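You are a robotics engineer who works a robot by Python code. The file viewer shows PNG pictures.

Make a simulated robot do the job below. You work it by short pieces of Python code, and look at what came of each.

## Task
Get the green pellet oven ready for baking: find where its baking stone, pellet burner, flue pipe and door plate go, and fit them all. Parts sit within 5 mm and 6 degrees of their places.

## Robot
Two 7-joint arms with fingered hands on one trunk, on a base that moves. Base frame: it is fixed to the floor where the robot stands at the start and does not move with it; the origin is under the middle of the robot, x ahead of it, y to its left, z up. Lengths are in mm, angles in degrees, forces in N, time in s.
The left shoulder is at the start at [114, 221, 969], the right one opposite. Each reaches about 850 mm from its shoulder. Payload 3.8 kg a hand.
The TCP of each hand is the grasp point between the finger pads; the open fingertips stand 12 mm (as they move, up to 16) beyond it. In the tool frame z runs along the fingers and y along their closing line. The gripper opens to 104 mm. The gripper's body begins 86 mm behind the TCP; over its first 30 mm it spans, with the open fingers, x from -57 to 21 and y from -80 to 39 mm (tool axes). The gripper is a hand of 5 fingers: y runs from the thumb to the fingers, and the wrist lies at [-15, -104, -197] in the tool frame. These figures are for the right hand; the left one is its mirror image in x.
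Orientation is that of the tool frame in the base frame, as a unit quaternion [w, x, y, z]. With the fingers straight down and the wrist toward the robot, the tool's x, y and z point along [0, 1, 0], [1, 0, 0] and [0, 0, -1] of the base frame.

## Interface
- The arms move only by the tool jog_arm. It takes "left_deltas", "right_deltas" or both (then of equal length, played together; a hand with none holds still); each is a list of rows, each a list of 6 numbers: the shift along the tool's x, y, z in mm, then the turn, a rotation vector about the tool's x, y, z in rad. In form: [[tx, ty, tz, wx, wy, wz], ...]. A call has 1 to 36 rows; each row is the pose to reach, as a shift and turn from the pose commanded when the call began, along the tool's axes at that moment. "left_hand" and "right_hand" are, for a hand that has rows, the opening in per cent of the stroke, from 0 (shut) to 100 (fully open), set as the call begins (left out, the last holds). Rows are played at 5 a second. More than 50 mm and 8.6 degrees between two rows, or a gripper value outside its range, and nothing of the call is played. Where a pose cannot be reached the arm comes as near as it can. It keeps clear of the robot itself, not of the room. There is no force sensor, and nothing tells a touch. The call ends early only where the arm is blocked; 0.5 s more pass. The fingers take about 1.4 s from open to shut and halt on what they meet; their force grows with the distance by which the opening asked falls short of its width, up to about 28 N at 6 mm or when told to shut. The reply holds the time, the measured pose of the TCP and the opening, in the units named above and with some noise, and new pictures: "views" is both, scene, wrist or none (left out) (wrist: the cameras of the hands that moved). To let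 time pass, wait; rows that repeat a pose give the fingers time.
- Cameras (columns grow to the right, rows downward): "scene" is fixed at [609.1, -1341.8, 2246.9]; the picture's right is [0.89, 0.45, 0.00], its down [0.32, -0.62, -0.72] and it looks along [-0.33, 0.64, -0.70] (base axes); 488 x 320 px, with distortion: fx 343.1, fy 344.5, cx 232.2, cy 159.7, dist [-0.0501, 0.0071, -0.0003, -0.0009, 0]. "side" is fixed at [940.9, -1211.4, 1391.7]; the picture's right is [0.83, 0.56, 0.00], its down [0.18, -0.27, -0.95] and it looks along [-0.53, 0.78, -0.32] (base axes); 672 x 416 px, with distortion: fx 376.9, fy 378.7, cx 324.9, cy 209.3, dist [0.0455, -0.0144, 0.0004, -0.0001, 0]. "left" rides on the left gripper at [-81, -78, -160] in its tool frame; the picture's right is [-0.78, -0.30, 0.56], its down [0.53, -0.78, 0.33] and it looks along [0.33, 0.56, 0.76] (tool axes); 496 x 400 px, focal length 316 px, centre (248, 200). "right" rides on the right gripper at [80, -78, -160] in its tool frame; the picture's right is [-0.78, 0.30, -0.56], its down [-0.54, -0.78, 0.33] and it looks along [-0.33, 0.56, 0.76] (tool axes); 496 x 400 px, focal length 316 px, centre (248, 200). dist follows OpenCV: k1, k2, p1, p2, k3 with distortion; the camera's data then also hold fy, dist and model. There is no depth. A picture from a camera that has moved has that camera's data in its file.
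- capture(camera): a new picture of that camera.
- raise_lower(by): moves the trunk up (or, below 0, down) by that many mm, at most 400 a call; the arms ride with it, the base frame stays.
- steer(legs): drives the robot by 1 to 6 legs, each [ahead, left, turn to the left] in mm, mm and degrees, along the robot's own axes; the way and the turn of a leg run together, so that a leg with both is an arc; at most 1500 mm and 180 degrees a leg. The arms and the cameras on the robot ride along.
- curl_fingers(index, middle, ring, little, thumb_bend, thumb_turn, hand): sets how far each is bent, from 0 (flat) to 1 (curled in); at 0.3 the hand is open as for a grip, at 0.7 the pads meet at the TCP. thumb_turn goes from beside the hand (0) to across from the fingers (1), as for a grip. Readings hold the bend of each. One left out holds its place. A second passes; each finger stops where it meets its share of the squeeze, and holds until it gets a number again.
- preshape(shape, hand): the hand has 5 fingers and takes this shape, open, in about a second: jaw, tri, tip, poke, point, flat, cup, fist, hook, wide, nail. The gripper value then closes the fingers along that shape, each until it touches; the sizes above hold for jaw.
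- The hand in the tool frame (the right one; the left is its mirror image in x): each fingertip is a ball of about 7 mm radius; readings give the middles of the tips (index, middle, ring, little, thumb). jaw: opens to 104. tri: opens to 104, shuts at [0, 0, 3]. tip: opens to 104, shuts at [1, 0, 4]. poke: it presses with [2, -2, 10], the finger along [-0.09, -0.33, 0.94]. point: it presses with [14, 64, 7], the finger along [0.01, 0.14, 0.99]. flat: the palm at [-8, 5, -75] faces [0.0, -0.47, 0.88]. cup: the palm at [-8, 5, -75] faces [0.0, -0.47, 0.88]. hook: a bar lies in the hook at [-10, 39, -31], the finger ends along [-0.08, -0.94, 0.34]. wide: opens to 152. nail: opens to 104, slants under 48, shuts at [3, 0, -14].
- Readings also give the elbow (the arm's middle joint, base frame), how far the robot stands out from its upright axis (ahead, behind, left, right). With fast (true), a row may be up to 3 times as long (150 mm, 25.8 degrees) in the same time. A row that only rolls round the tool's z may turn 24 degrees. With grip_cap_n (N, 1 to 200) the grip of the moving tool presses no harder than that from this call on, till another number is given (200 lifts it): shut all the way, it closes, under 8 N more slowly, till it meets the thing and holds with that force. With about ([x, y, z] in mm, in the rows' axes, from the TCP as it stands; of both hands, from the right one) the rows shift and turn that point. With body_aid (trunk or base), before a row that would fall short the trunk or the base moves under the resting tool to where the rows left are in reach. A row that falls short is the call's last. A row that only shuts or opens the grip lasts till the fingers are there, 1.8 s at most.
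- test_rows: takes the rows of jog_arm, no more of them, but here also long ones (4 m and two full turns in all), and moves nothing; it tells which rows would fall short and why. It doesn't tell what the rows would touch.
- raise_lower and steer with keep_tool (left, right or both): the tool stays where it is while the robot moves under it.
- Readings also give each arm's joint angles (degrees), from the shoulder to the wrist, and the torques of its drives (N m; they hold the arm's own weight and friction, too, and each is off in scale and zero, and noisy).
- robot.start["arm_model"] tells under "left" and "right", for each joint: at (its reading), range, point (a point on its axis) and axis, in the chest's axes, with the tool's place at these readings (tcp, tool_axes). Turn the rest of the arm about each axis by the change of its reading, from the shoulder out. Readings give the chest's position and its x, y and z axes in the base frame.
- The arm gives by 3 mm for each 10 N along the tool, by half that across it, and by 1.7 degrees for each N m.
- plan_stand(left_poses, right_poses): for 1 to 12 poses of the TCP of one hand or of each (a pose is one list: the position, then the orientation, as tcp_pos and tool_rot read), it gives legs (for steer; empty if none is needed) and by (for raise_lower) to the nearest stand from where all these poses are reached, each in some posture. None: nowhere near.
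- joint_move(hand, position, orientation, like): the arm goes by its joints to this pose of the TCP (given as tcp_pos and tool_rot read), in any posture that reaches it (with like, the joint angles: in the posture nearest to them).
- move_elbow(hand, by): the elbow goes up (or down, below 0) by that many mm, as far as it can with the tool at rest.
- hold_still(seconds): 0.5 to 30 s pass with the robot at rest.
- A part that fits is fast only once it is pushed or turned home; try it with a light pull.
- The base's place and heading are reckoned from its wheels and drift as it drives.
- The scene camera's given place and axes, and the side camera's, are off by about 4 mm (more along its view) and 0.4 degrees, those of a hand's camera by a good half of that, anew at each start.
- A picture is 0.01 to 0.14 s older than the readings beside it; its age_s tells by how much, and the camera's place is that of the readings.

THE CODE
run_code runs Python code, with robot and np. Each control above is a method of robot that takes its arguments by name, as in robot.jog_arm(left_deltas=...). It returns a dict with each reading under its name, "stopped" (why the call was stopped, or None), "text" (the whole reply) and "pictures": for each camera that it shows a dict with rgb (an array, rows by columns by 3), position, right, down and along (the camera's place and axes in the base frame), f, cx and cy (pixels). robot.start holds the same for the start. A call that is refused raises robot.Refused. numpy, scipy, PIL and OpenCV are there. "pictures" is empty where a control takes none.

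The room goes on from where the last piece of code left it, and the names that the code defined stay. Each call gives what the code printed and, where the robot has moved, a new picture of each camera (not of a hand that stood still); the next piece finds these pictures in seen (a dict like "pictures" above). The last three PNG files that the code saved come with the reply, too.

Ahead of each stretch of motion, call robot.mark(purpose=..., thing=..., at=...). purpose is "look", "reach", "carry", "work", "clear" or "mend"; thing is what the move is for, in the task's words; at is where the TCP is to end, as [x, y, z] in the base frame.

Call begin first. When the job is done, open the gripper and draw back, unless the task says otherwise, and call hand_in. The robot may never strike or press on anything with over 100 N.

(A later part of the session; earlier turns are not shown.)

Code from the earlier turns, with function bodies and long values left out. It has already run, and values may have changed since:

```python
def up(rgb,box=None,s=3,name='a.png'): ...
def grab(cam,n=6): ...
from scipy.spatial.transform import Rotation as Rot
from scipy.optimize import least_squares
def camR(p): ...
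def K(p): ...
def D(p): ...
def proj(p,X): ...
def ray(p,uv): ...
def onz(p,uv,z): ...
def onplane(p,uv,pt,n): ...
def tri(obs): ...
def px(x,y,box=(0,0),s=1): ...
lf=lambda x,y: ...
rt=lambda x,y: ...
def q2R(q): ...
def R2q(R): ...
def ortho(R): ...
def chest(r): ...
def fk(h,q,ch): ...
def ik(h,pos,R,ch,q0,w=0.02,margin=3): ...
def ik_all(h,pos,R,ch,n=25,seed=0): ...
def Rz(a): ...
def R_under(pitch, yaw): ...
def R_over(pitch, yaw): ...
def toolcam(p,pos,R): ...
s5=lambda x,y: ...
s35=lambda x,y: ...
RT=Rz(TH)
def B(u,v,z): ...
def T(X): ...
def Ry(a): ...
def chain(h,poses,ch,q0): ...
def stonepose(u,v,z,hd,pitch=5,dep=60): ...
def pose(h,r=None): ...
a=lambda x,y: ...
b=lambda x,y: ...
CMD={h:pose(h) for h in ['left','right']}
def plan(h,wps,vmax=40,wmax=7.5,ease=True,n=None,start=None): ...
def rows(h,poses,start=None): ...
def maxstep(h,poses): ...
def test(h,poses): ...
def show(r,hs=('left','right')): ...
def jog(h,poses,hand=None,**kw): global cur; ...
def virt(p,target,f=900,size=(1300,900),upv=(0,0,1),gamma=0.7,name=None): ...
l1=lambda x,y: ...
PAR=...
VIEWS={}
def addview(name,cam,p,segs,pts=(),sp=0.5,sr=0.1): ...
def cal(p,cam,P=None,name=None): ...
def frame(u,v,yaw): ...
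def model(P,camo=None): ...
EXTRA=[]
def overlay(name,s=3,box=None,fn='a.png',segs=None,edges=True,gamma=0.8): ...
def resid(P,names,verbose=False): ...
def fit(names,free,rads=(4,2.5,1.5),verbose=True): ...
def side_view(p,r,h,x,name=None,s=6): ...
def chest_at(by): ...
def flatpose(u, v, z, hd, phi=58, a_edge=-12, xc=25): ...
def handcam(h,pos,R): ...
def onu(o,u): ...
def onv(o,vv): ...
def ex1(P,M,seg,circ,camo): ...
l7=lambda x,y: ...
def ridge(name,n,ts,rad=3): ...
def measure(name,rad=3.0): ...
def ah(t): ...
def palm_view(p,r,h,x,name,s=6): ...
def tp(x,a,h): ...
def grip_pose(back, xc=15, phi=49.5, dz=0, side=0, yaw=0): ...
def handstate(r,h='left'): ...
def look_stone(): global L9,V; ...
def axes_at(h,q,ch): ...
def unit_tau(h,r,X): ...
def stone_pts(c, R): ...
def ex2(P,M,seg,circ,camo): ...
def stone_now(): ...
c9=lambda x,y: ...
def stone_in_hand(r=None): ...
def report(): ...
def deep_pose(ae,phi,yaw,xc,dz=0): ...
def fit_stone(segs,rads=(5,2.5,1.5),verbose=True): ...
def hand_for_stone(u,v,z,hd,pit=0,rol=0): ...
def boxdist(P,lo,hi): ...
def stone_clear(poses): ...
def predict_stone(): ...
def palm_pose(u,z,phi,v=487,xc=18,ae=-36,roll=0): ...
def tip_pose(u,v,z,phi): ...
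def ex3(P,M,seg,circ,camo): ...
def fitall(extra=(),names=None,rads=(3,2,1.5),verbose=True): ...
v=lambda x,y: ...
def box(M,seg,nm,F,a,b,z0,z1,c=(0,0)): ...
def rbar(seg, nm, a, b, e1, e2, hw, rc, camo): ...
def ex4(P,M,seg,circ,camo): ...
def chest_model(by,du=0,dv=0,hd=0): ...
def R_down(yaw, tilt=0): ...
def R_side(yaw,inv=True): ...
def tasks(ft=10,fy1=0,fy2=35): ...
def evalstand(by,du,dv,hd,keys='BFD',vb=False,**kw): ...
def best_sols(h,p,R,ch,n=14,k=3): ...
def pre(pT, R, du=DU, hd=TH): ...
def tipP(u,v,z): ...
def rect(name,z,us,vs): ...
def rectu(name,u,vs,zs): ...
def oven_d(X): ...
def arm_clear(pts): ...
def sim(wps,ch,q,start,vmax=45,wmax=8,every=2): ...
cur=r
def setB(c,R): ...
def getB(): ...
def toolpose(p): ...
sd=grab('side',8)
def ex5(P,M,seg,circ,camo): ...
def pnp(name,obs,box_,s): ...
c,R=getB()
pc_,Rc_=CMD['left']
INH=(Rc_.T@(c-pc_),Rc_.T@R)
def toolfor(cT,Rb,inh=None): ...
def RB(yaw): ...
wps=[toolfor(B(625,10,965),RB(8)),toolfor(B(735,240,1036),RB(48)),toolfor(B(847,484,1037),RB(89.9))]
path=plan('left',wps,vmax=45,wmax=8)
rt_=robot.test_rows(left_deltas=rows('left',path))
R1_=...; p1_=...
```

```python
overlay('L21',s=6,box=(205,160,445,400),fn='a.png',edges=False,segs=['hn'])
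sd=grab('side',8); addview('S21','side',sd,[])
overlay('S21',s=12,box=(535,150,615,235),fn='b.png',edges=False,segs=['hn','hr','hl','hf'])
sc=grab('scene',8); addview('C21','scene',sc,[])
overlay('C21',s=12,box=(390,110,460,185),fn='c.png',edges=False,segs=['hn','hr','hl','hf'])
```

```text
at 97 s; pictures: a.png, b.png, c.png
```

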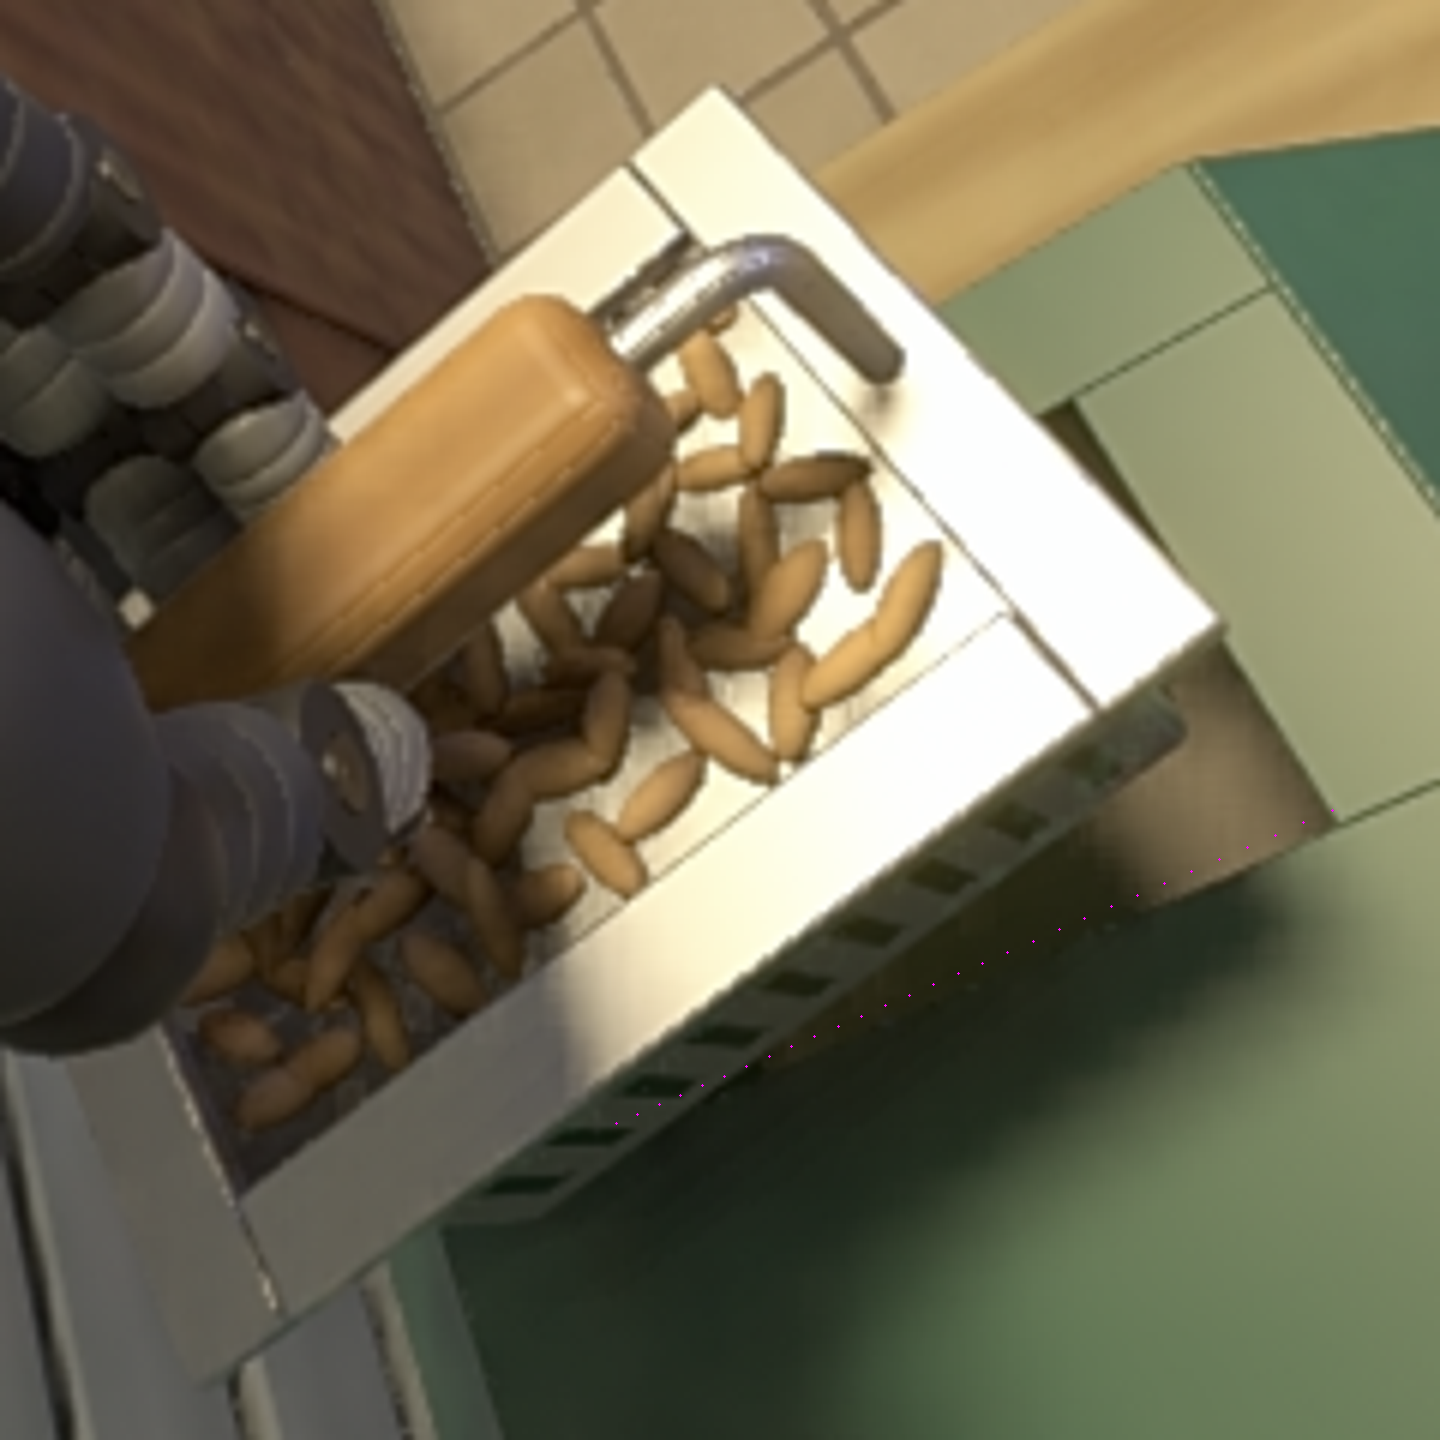

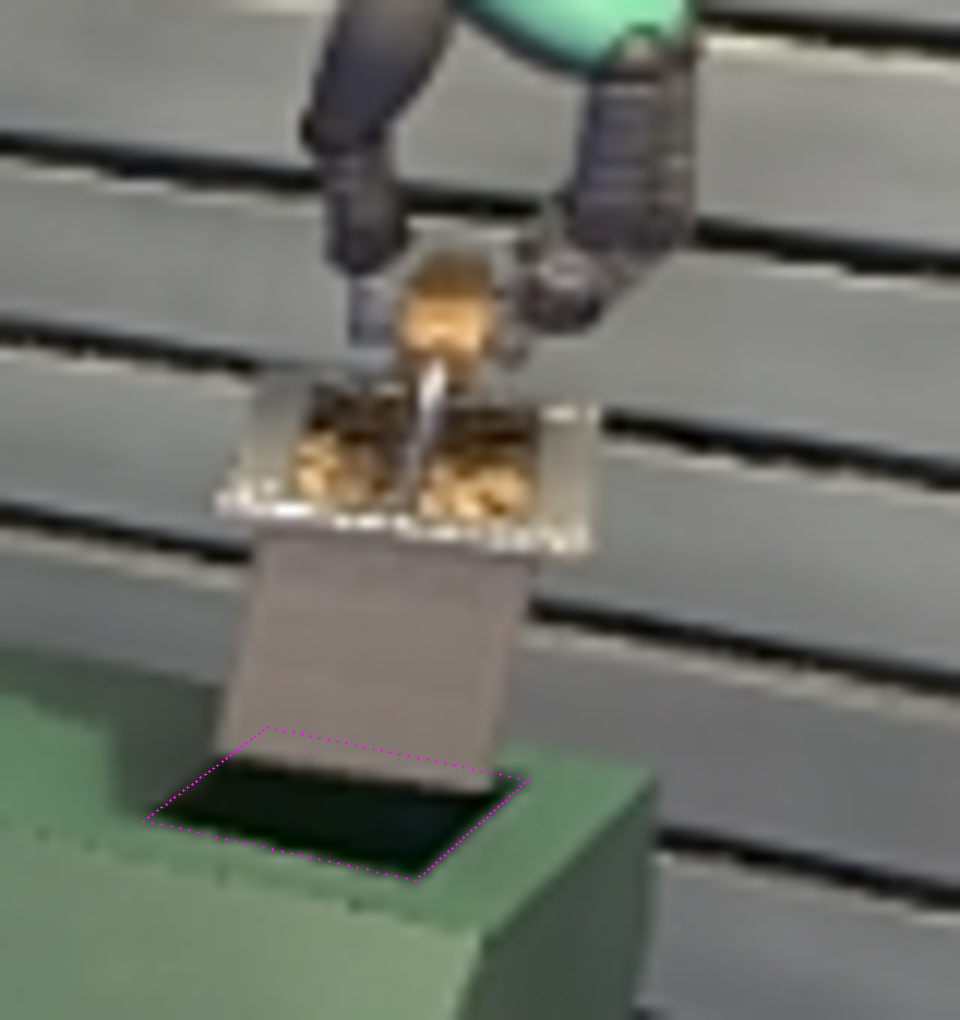

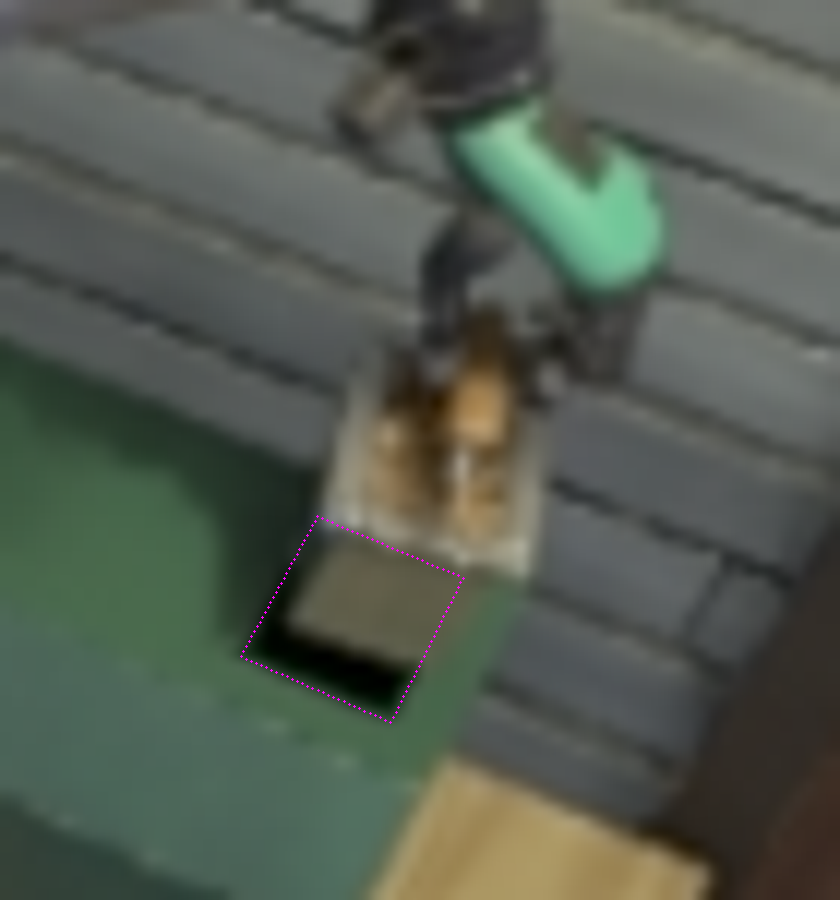

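```python
def pnp(name,obs,box_,s,free=()):
    p=cal(VIEWS[name]['p'],VIEWS[name]['cam'],name=name); keys=['Bu','Bv','Bz','By','Bp','Br']+list(free)
    def f(x):
        PAR.update(zip(keys,map(float,x))); c,R=getB()
        a,b,ai,bi=PAR['bL']/2,PAR['bW']/2,55,29; A,Bb,d=PAR['bbL']/2,PAR['bbW']/2,PAR['Kd']
        L=dict(nr=(-a,-b,0),nl=(-a,b,0),fl=(a,b,0),fr=(a,-b,0),nlo=(-ai,b,0),nli=(-ai,bi,0),nro=(-ai,-b,0),nri=(-ai,-bi,0),flo=(ai,b,0),fli=(ai,bi,0),fro=(ai,-b,0),fri=(ai,-bi,0),bnl=(-A,Bb,-d),bfl=(A,Bb,-d))
        return np.concatenate([proj(p,c+R@np.array(L[k]))[0]-px(*xy,box_,s) for k,xy in obs.items()])
    s_=least_squares(f,[PAR[k] for k in keys]); f(s_.x); print(s_.x.round(2),s_.fun.round(1))
o21=dict(nr=(716,85),nl=(1222,622),fl=(205,1380),nlo=(1098,708),nli=(1010,612),nro=(626,163),nri=(690,235),flo=(280,1315),fli=(238,1202))
pnp('L21',o21,(205,160),6)
pnp('L21',dict(o21,bnl=(1187,735),bfl=(537,1220)),(205,160),6)
pnp('L21',dict(o21,bnl=(1187,735),bfl=(537,1220)),(205,160),6,free=['bbL'])
p21=cal(VIEWS['L21']['p'],'left',name='L21')
for z in(928,929,930):
    print(z,[T(onz(p21,px(*xy,(205,160),6),z)).round(1) for xy in[(1338,823),(1075,400),(1192,162),(780,1068)]])
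K_=['Kbvnr','Kbvnl','Kbbn','Kbbl','Kbvfl','KFtr','KFtf','KFtn','KFtl']
overlay('L21',s=5,box=(205,160,445,400),fn='a.png',edges=False,segs=K_+['Ksn','Ksf','Kh1','Kh2','KFbl'])
overlay('S21',s=12,box=(535,150,615,235),fn='b.png',edges=False,segs=K_)
overlay('C21',s=12,box=(390,110,460,185),fn='c.png',edges=False,segs=K_)
```

```text
[ 849.   492.1 1032.4  101.4   -4.4   -0.5] [ 0.2 -0.1  0.   0.  -1.5  1.   0.1  1.  -0.6 -0.9  0.2  0.1 -0.3 -0.   1.8 -0.   0.2 -1.1]
[ 848.9  492.1 1032.4  101.4   -4.     0.1] [ 0.3 -0.  -0.1 -0.2 -1.5  1.1 -0.1  0.9 -0.8 -1.   0.3  0.2 -0.2  0.   1.9  0.1  0.3 -1.   0.5  0.1 -0.6 -0.4]
[ 848.8  492.1 1032.5  101.4   -4.     0.1  115.6] [ 0.3 -0.1 -0.1 -0.2 -1.5  1.1 -0.1  0.9 -0.8 -1.1  0.3  0.2 -0.2  0.   1.8  0.2  0.3 -0.9  0.3  0.3 -0.3 -0.5]
928 [array([813.7, 426.6, 928. ]), array([882.9, 426.4, 928. ]), array([907.1, 392.7, 928. ]), array([813.5, 515.5, 928. ])]
929 [array([813.6, 426.5, 929. ]), array([882.6, 426.3, 929. ]), array([906.7, 392.7, 929. ]), array([813.4, 515.1, 929. ])]
930 [array([813.4, 426.4, 930. ]), array([882.2, 426.2, 930. ]), array([906.2, 392.7, 930. ]), array([813.3, 514.7, 930. ])]
at 97 s; pictures: a.png, b.png, c.png
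```

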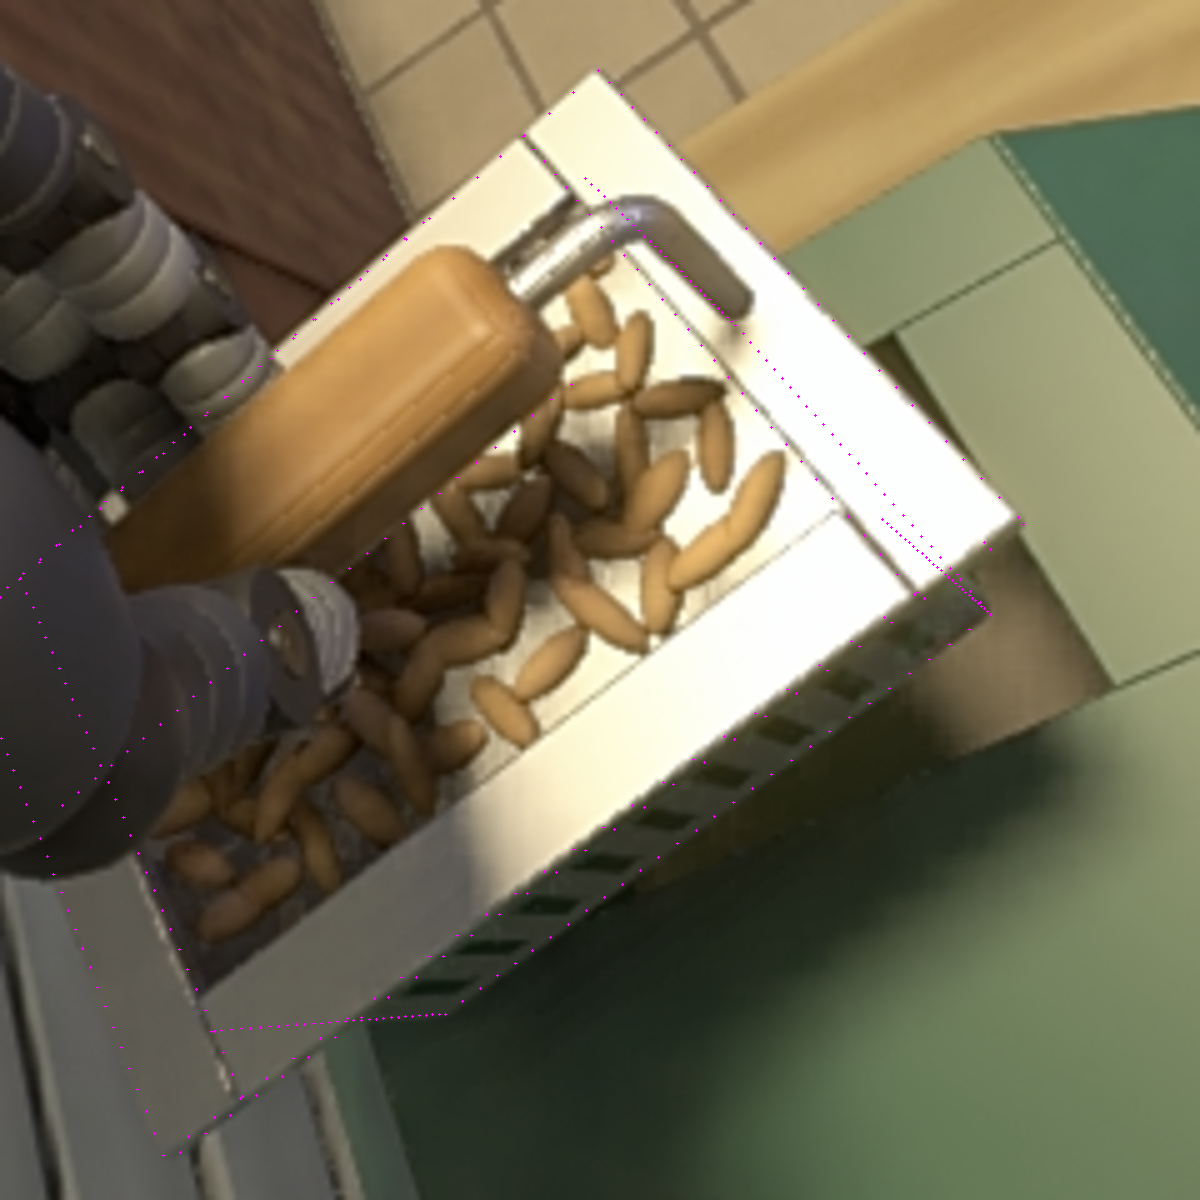

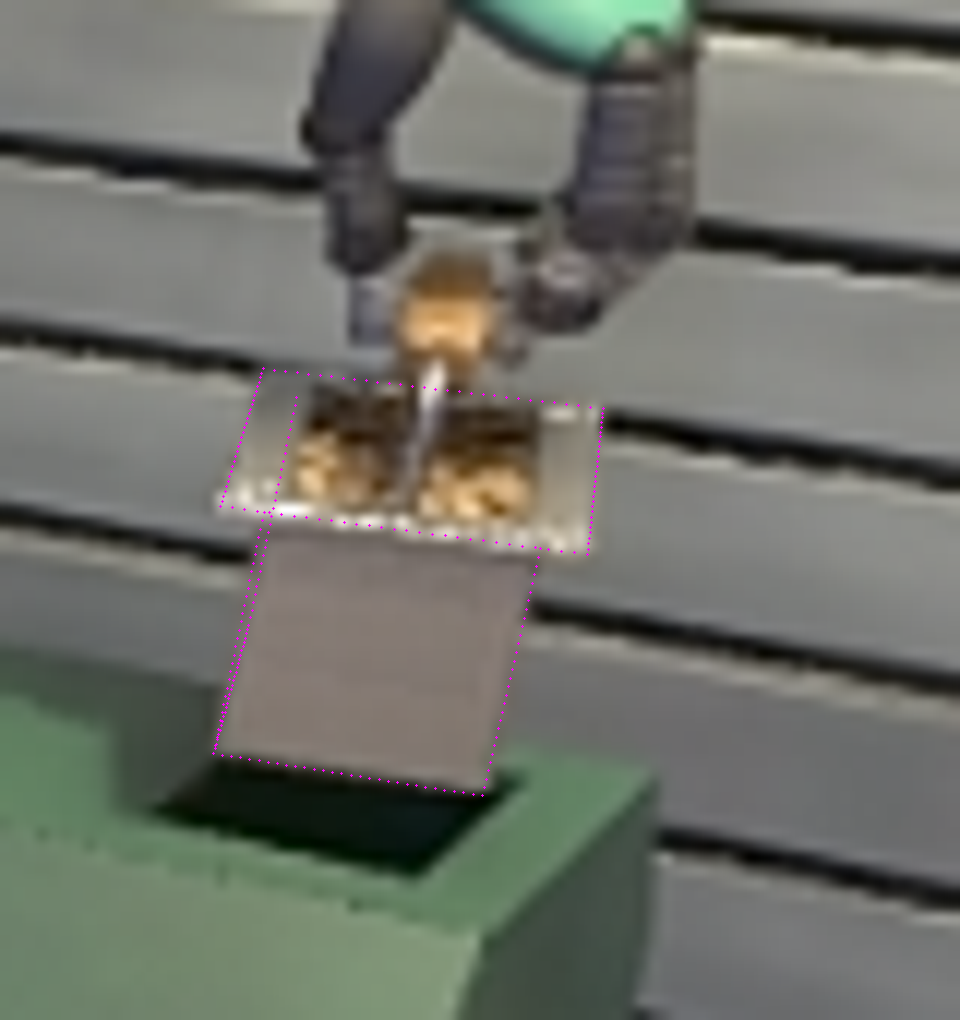

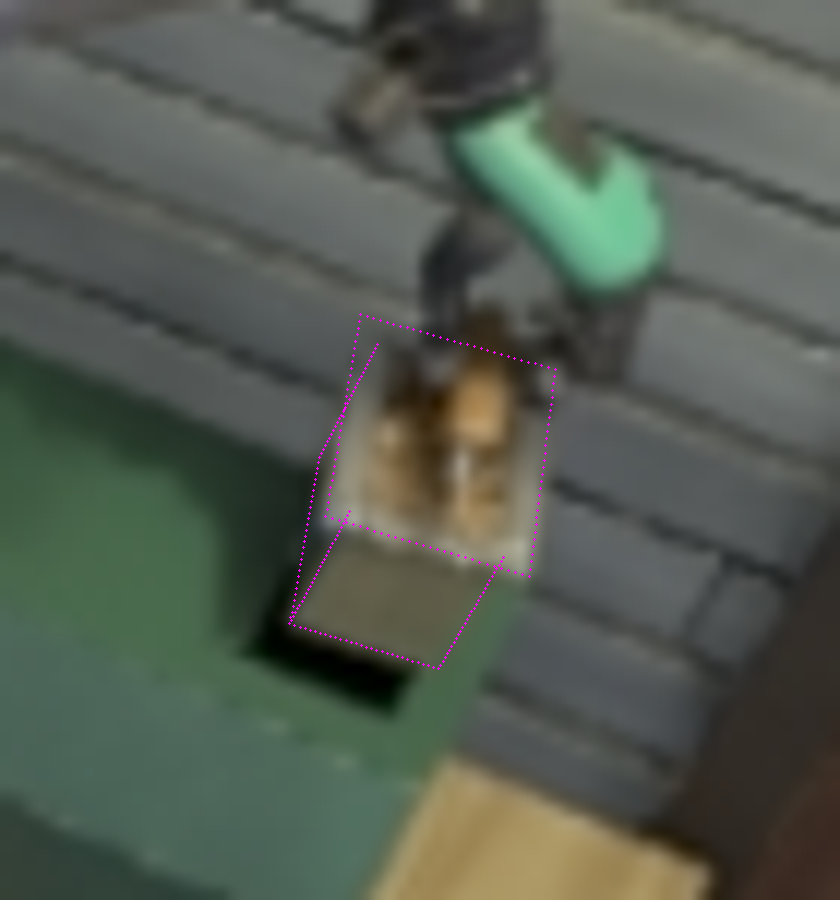

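```python
PAR['bbL']=115.6
def inhand(name,getf=getB):
    c,R=getf(); p1_,R1_=toolpose(VIEWS[name]['p']); return (R1_.T@(c-p1_),R1_.T@R),(p1_,R1_)
# pose relative to the commanded tool pose (takes up the steady sag as well)
c,R=getB(); pc_,Rc_=CMD['left']; INH=(Rc_.T@(c-pc_),Rc_.T@R)
tg=toolfor(B(848.1,486.2,1015),RB(90))
path=plan('left',[tg],vmax=6,wmax=2.6)
r=jog('left',path); print(r['left_fingertips'])
pl=grab('left',16); addview('L22','left',pl,[])
p1_,R1_=CMD['left']; setB(p1_+R1_@INH[0],R1_@INH[1])
overlay('L22',s=6,box=(205,160,445,400),fn='a.png',edges=False,segs=K_+['Ksn','Ksf','hn','hr'])
sd=grab('side',8); addview('S22','side',sd,[])
overlay('S22',s=12,box=(535,150,615,235),fn='b.png',edges=False,segs=K_)
```

```text
t 99.2 stopped None
left T [ 846.9  482.2 1060.1] err [ 0.2  0.6 -0.2] [-0.   0.1 -0.1] open 9.2 q [81.5, 44.0, -20.3, 50.3, 54.1, -86.5, -23.1] tau [21.65, 4.21, 5.49, 6.71, 0.9, 1.47, 0.04] elbT [ 468.2  416.5 1110.8]
[[-5.5, 12.2, 4.3], [11.9, 10.0, 4.0], [27.0, 8.5, -1.0], [42.9, 7.1, -13.5], [-0.1, -17.2, 2.8]]
at 99 s; pictures: scene, left, side, a.png, b.png
```

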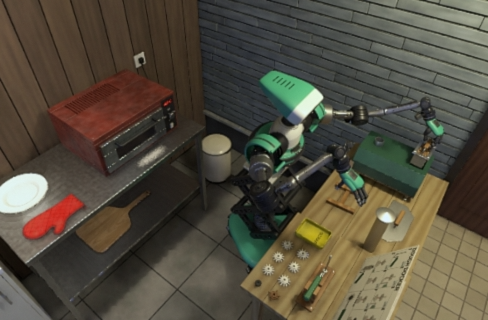

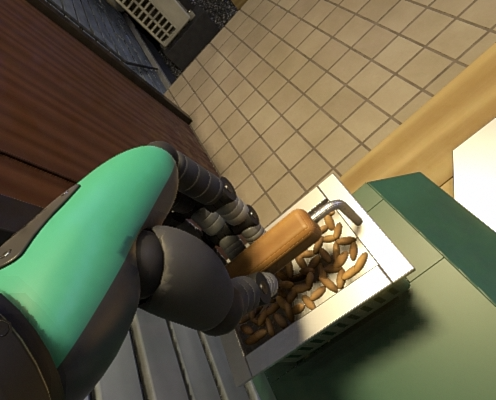

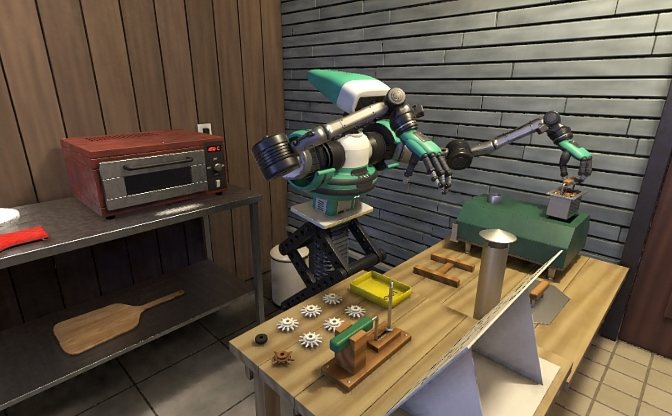

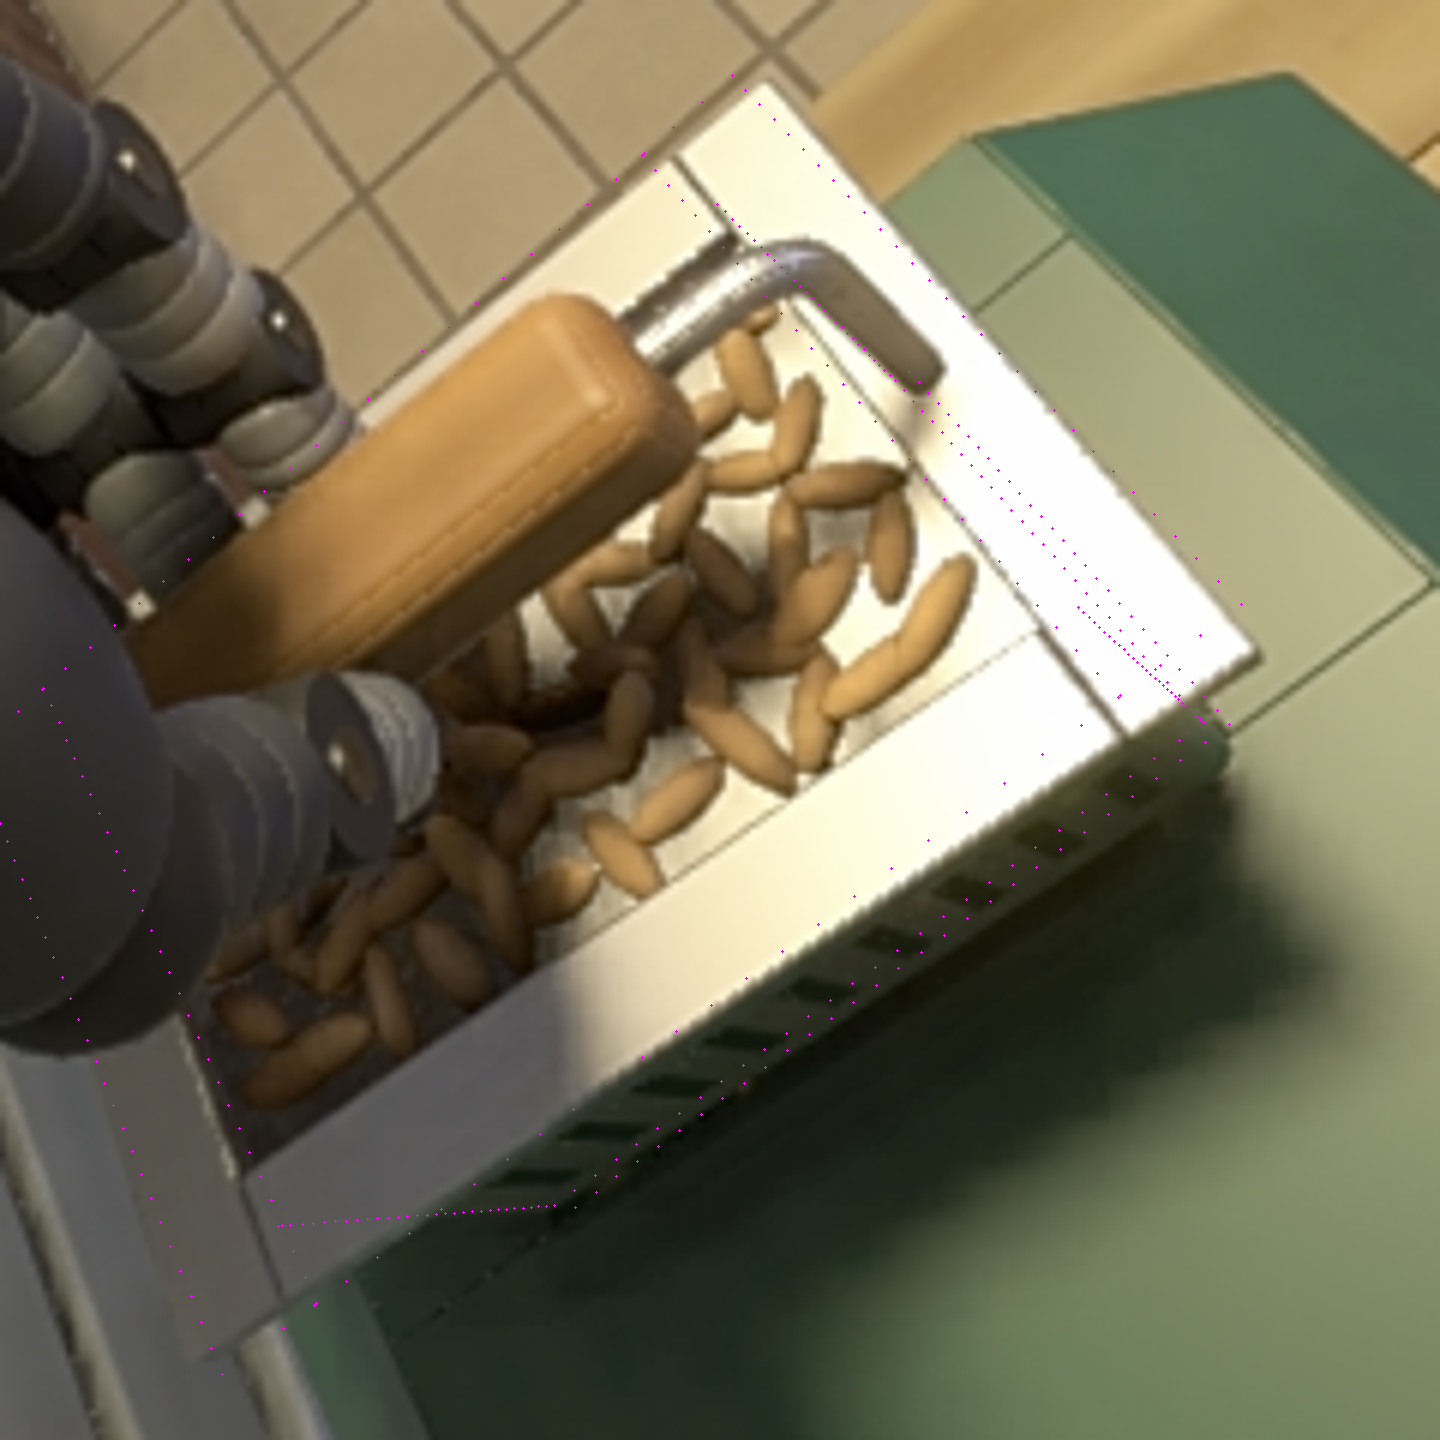

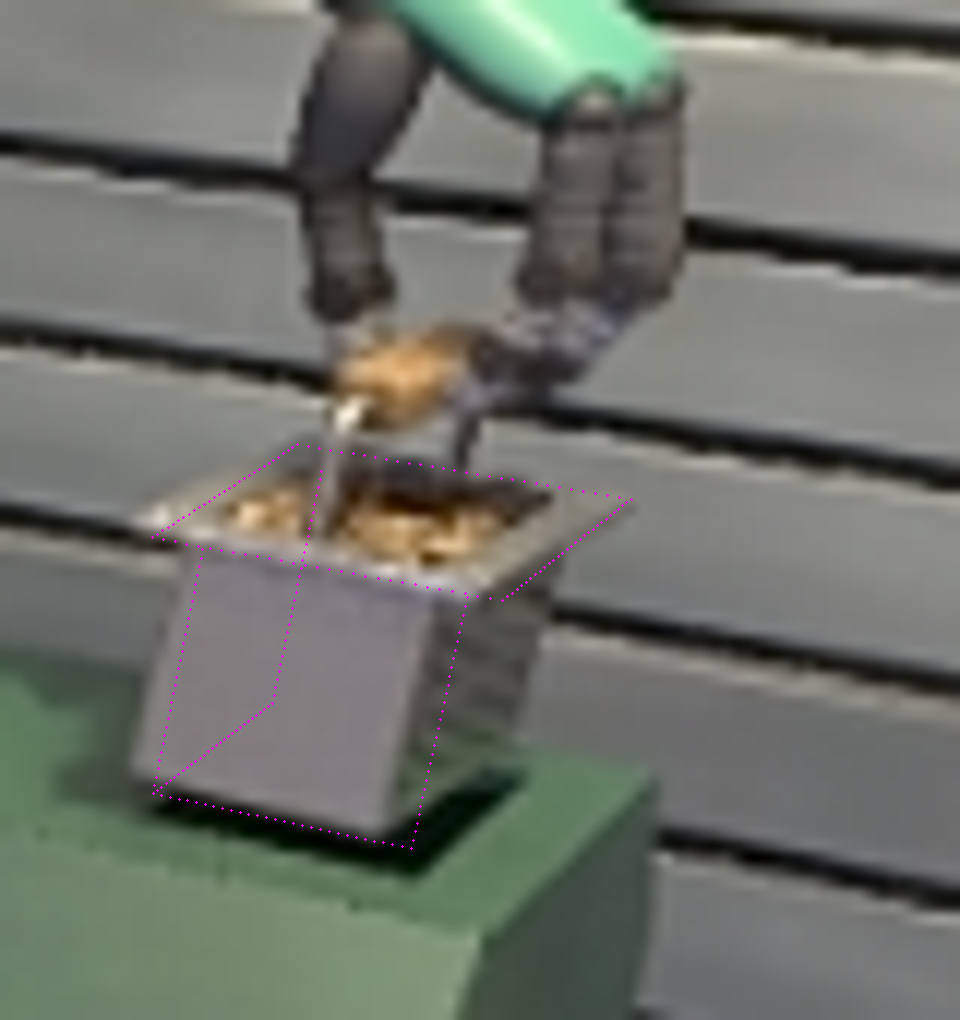

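```python
o22=dict(nr=(765,80),nl=(1258,648),fl=(205,1355),nlo=(1125,735),nli=(1037,628),nro=(673,157),nri=(735,232),flo=(282,1300),fli=(238,1178))
pnp('L22',o22,(205,160),6)
pnp('L22',dict(o22,bnl=(1228,757)),(205,160),6)
p22=cal(VIEWS['L22']['p'],'left',name='L22')
print([T(onz(p22,px(*xy,(205,160),6),929)).round(1) for xy in[(1232,732),(1432,585),(1072,235),(980,308),(970,137),(400,1335)]])
overlay('L22',s=6,box=(205,160,445,400),fn='a.png',edges=False,segs=K_+['Ksn','Ksf'],gamma=0.45)
overlay('S22',s=12,box=(535,150,615,235),fn='b.png',edges=False,segs=K_+['Kbbr','Kbvfr'])
```

```text
[ 846.9  485.7 1016.8   86.9    0.8    1.2] [ 0.5 -0.1 -0.1  0.3 -1.8  0.9 -0.   0.5 -0.2 -0.7  0.   0.  -0.6 -0.   1.3 -0.5  1.  -0.5]
[ 846.9  485.7 1016.7   86.9    0.6    1. ] [ 0.4 -0.1 -0.1  0.3 -1.8  0.9  0.   0.5 -0.1 -0.7 -0.   0.  -0.6  0.   1.3 -0.6  1.  -0.5  0.  -0. ]
[array([814.4, 426.6, 929. ]), array([814.3, 394.6, 929. ]), array([884. , 393.8, 929. ]), array([884.3, 411.4, 929. ]), array([908.1, 393.7, 929. ]), array([815.8, 580.2, 929. ])]
at 99 s; pictures: a.png, b.png
```

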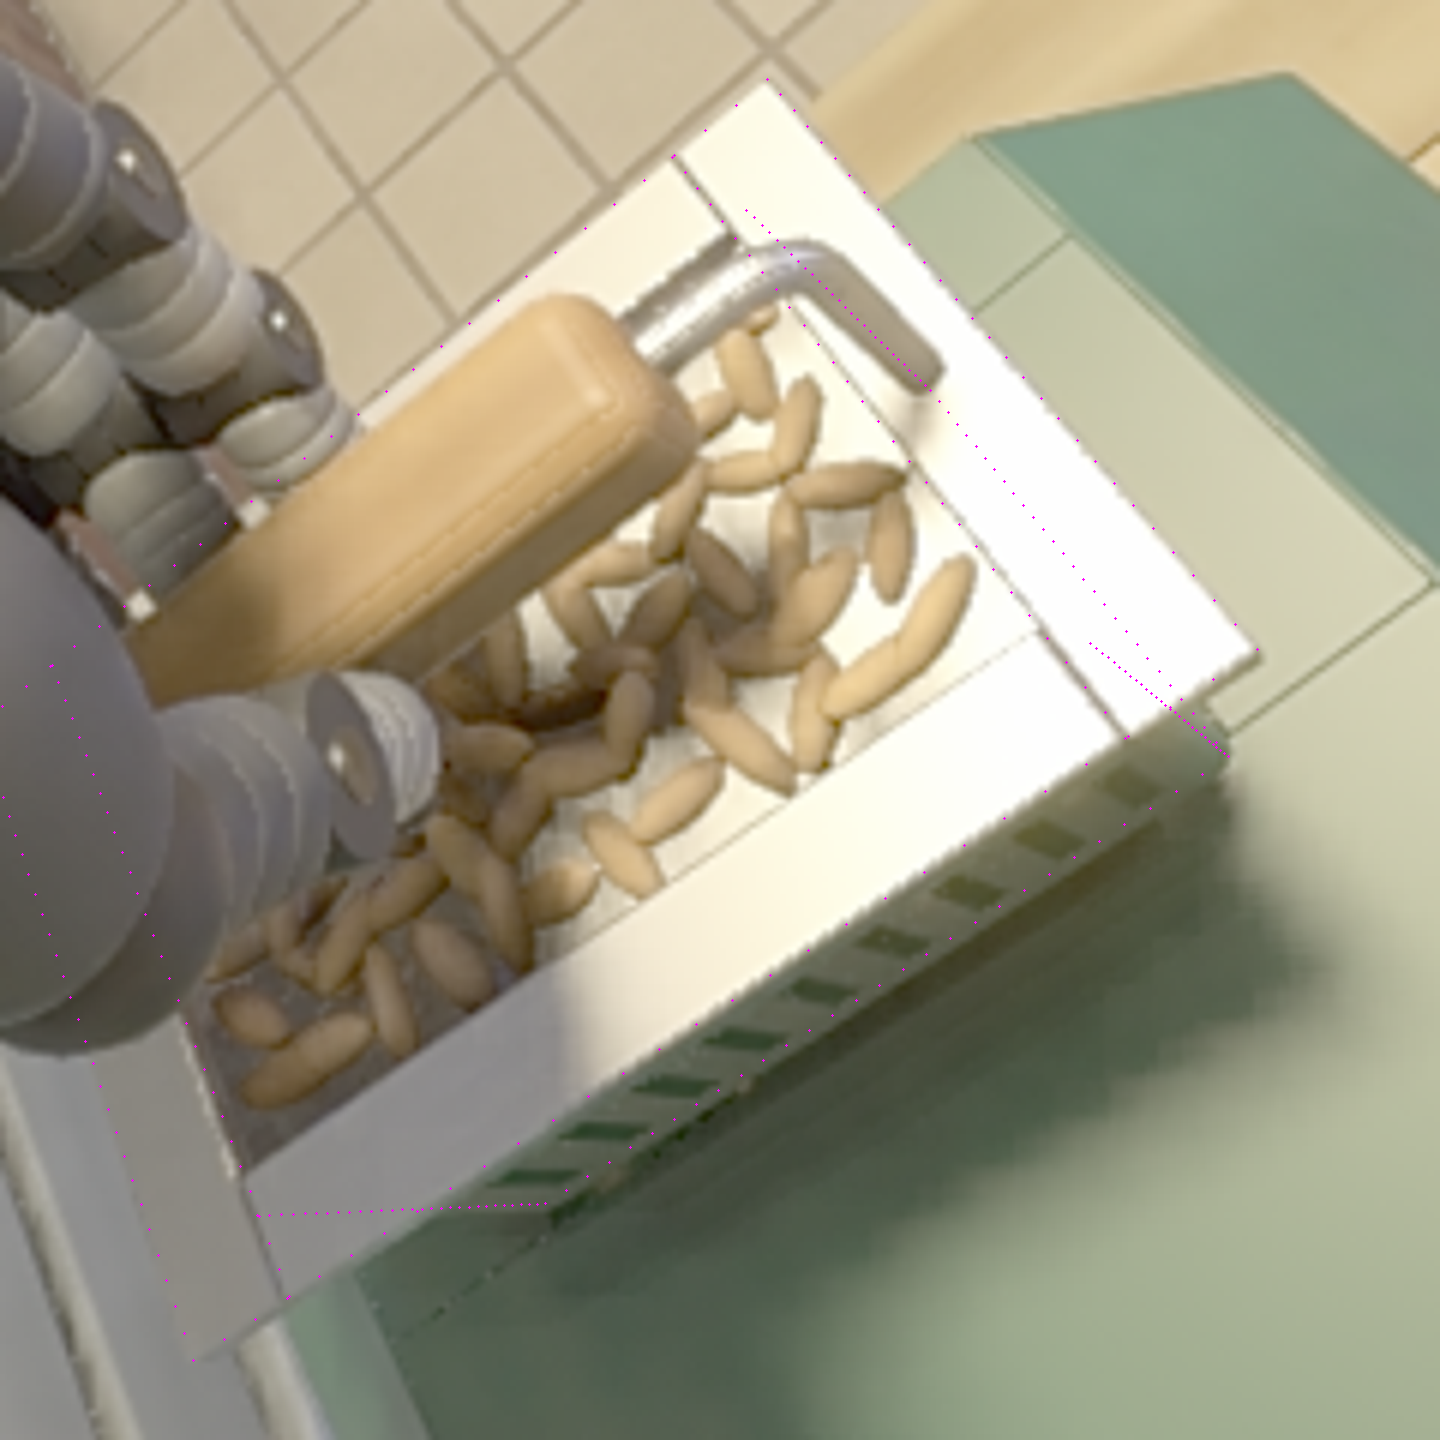

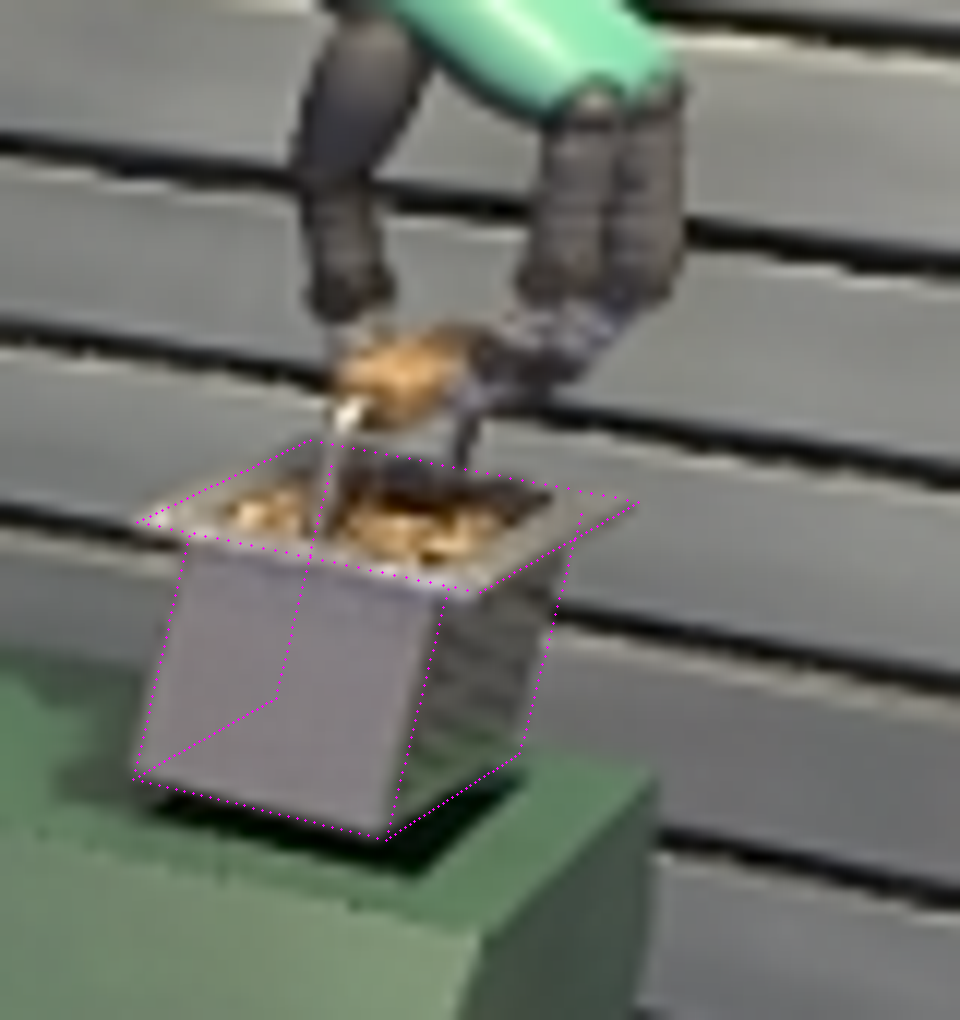

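```python
c,R=getB(); pc_,Rc_=CMD['left']; INH=(Rc_.T@(c-pc_),Rc_.T@R)
tau1=np.array(cur['left_joint torques'])
path=[toolfor(B(848.6,486.2,1015),RB(88.6))]+[toolfor(B(849.2,486.4,z),RB(89.7)) for z in(1013,1010,1006,1001,995)]
r=jog('left',path); print(r['left_fingertips'],np.array(r['left_joint torques'])-tau1)
pl=grab('left',16); addview('L23','left',pl,[])
p1_,R1_=CMD['left']; setB(p1_+R1_@INH[0],R1_@INH[1])
overlay('L23',s=6,box=(205,160,445,400),fn='a.png',edges=False,segs=K_+['Ksn','Ksf'],gamma=0.5)
sd=grab('side',8); addview('S23','side',sd,[])
overlay('S23',s=12,box=(535,150,615,235),fn='b.png',edges=False,segs=['KFtr','KFtf','KFtn','KFtl'])
```

```text
t 100.9 stopped None
left T [ 847.4  481.2 1038.6] err [-1.1 -0.7  0. ] [-0.2 -0.2  0. ] open 8.3 q [75.2, 45.4, -19.0, 56.3, 53.8, -83.3, -18.6] tau [20.28, 6.86, 6.24, 6.93, 0.92, 1.37, 0.13] elbT [ 458.2  423.  1087.5]
[[-5.2, 11.9, 3.6], [11.1, 9.8, 3.6], [27.0, 8.5, -1.0], [42.9, 7.1, -13.5], [-0.1, -17.2, 2.8]] [-1.4  2.7  0.8  0.2  0.  -0.1  0.1]
at 101 s; pictures: scene, left, side, a.png, b.png
```

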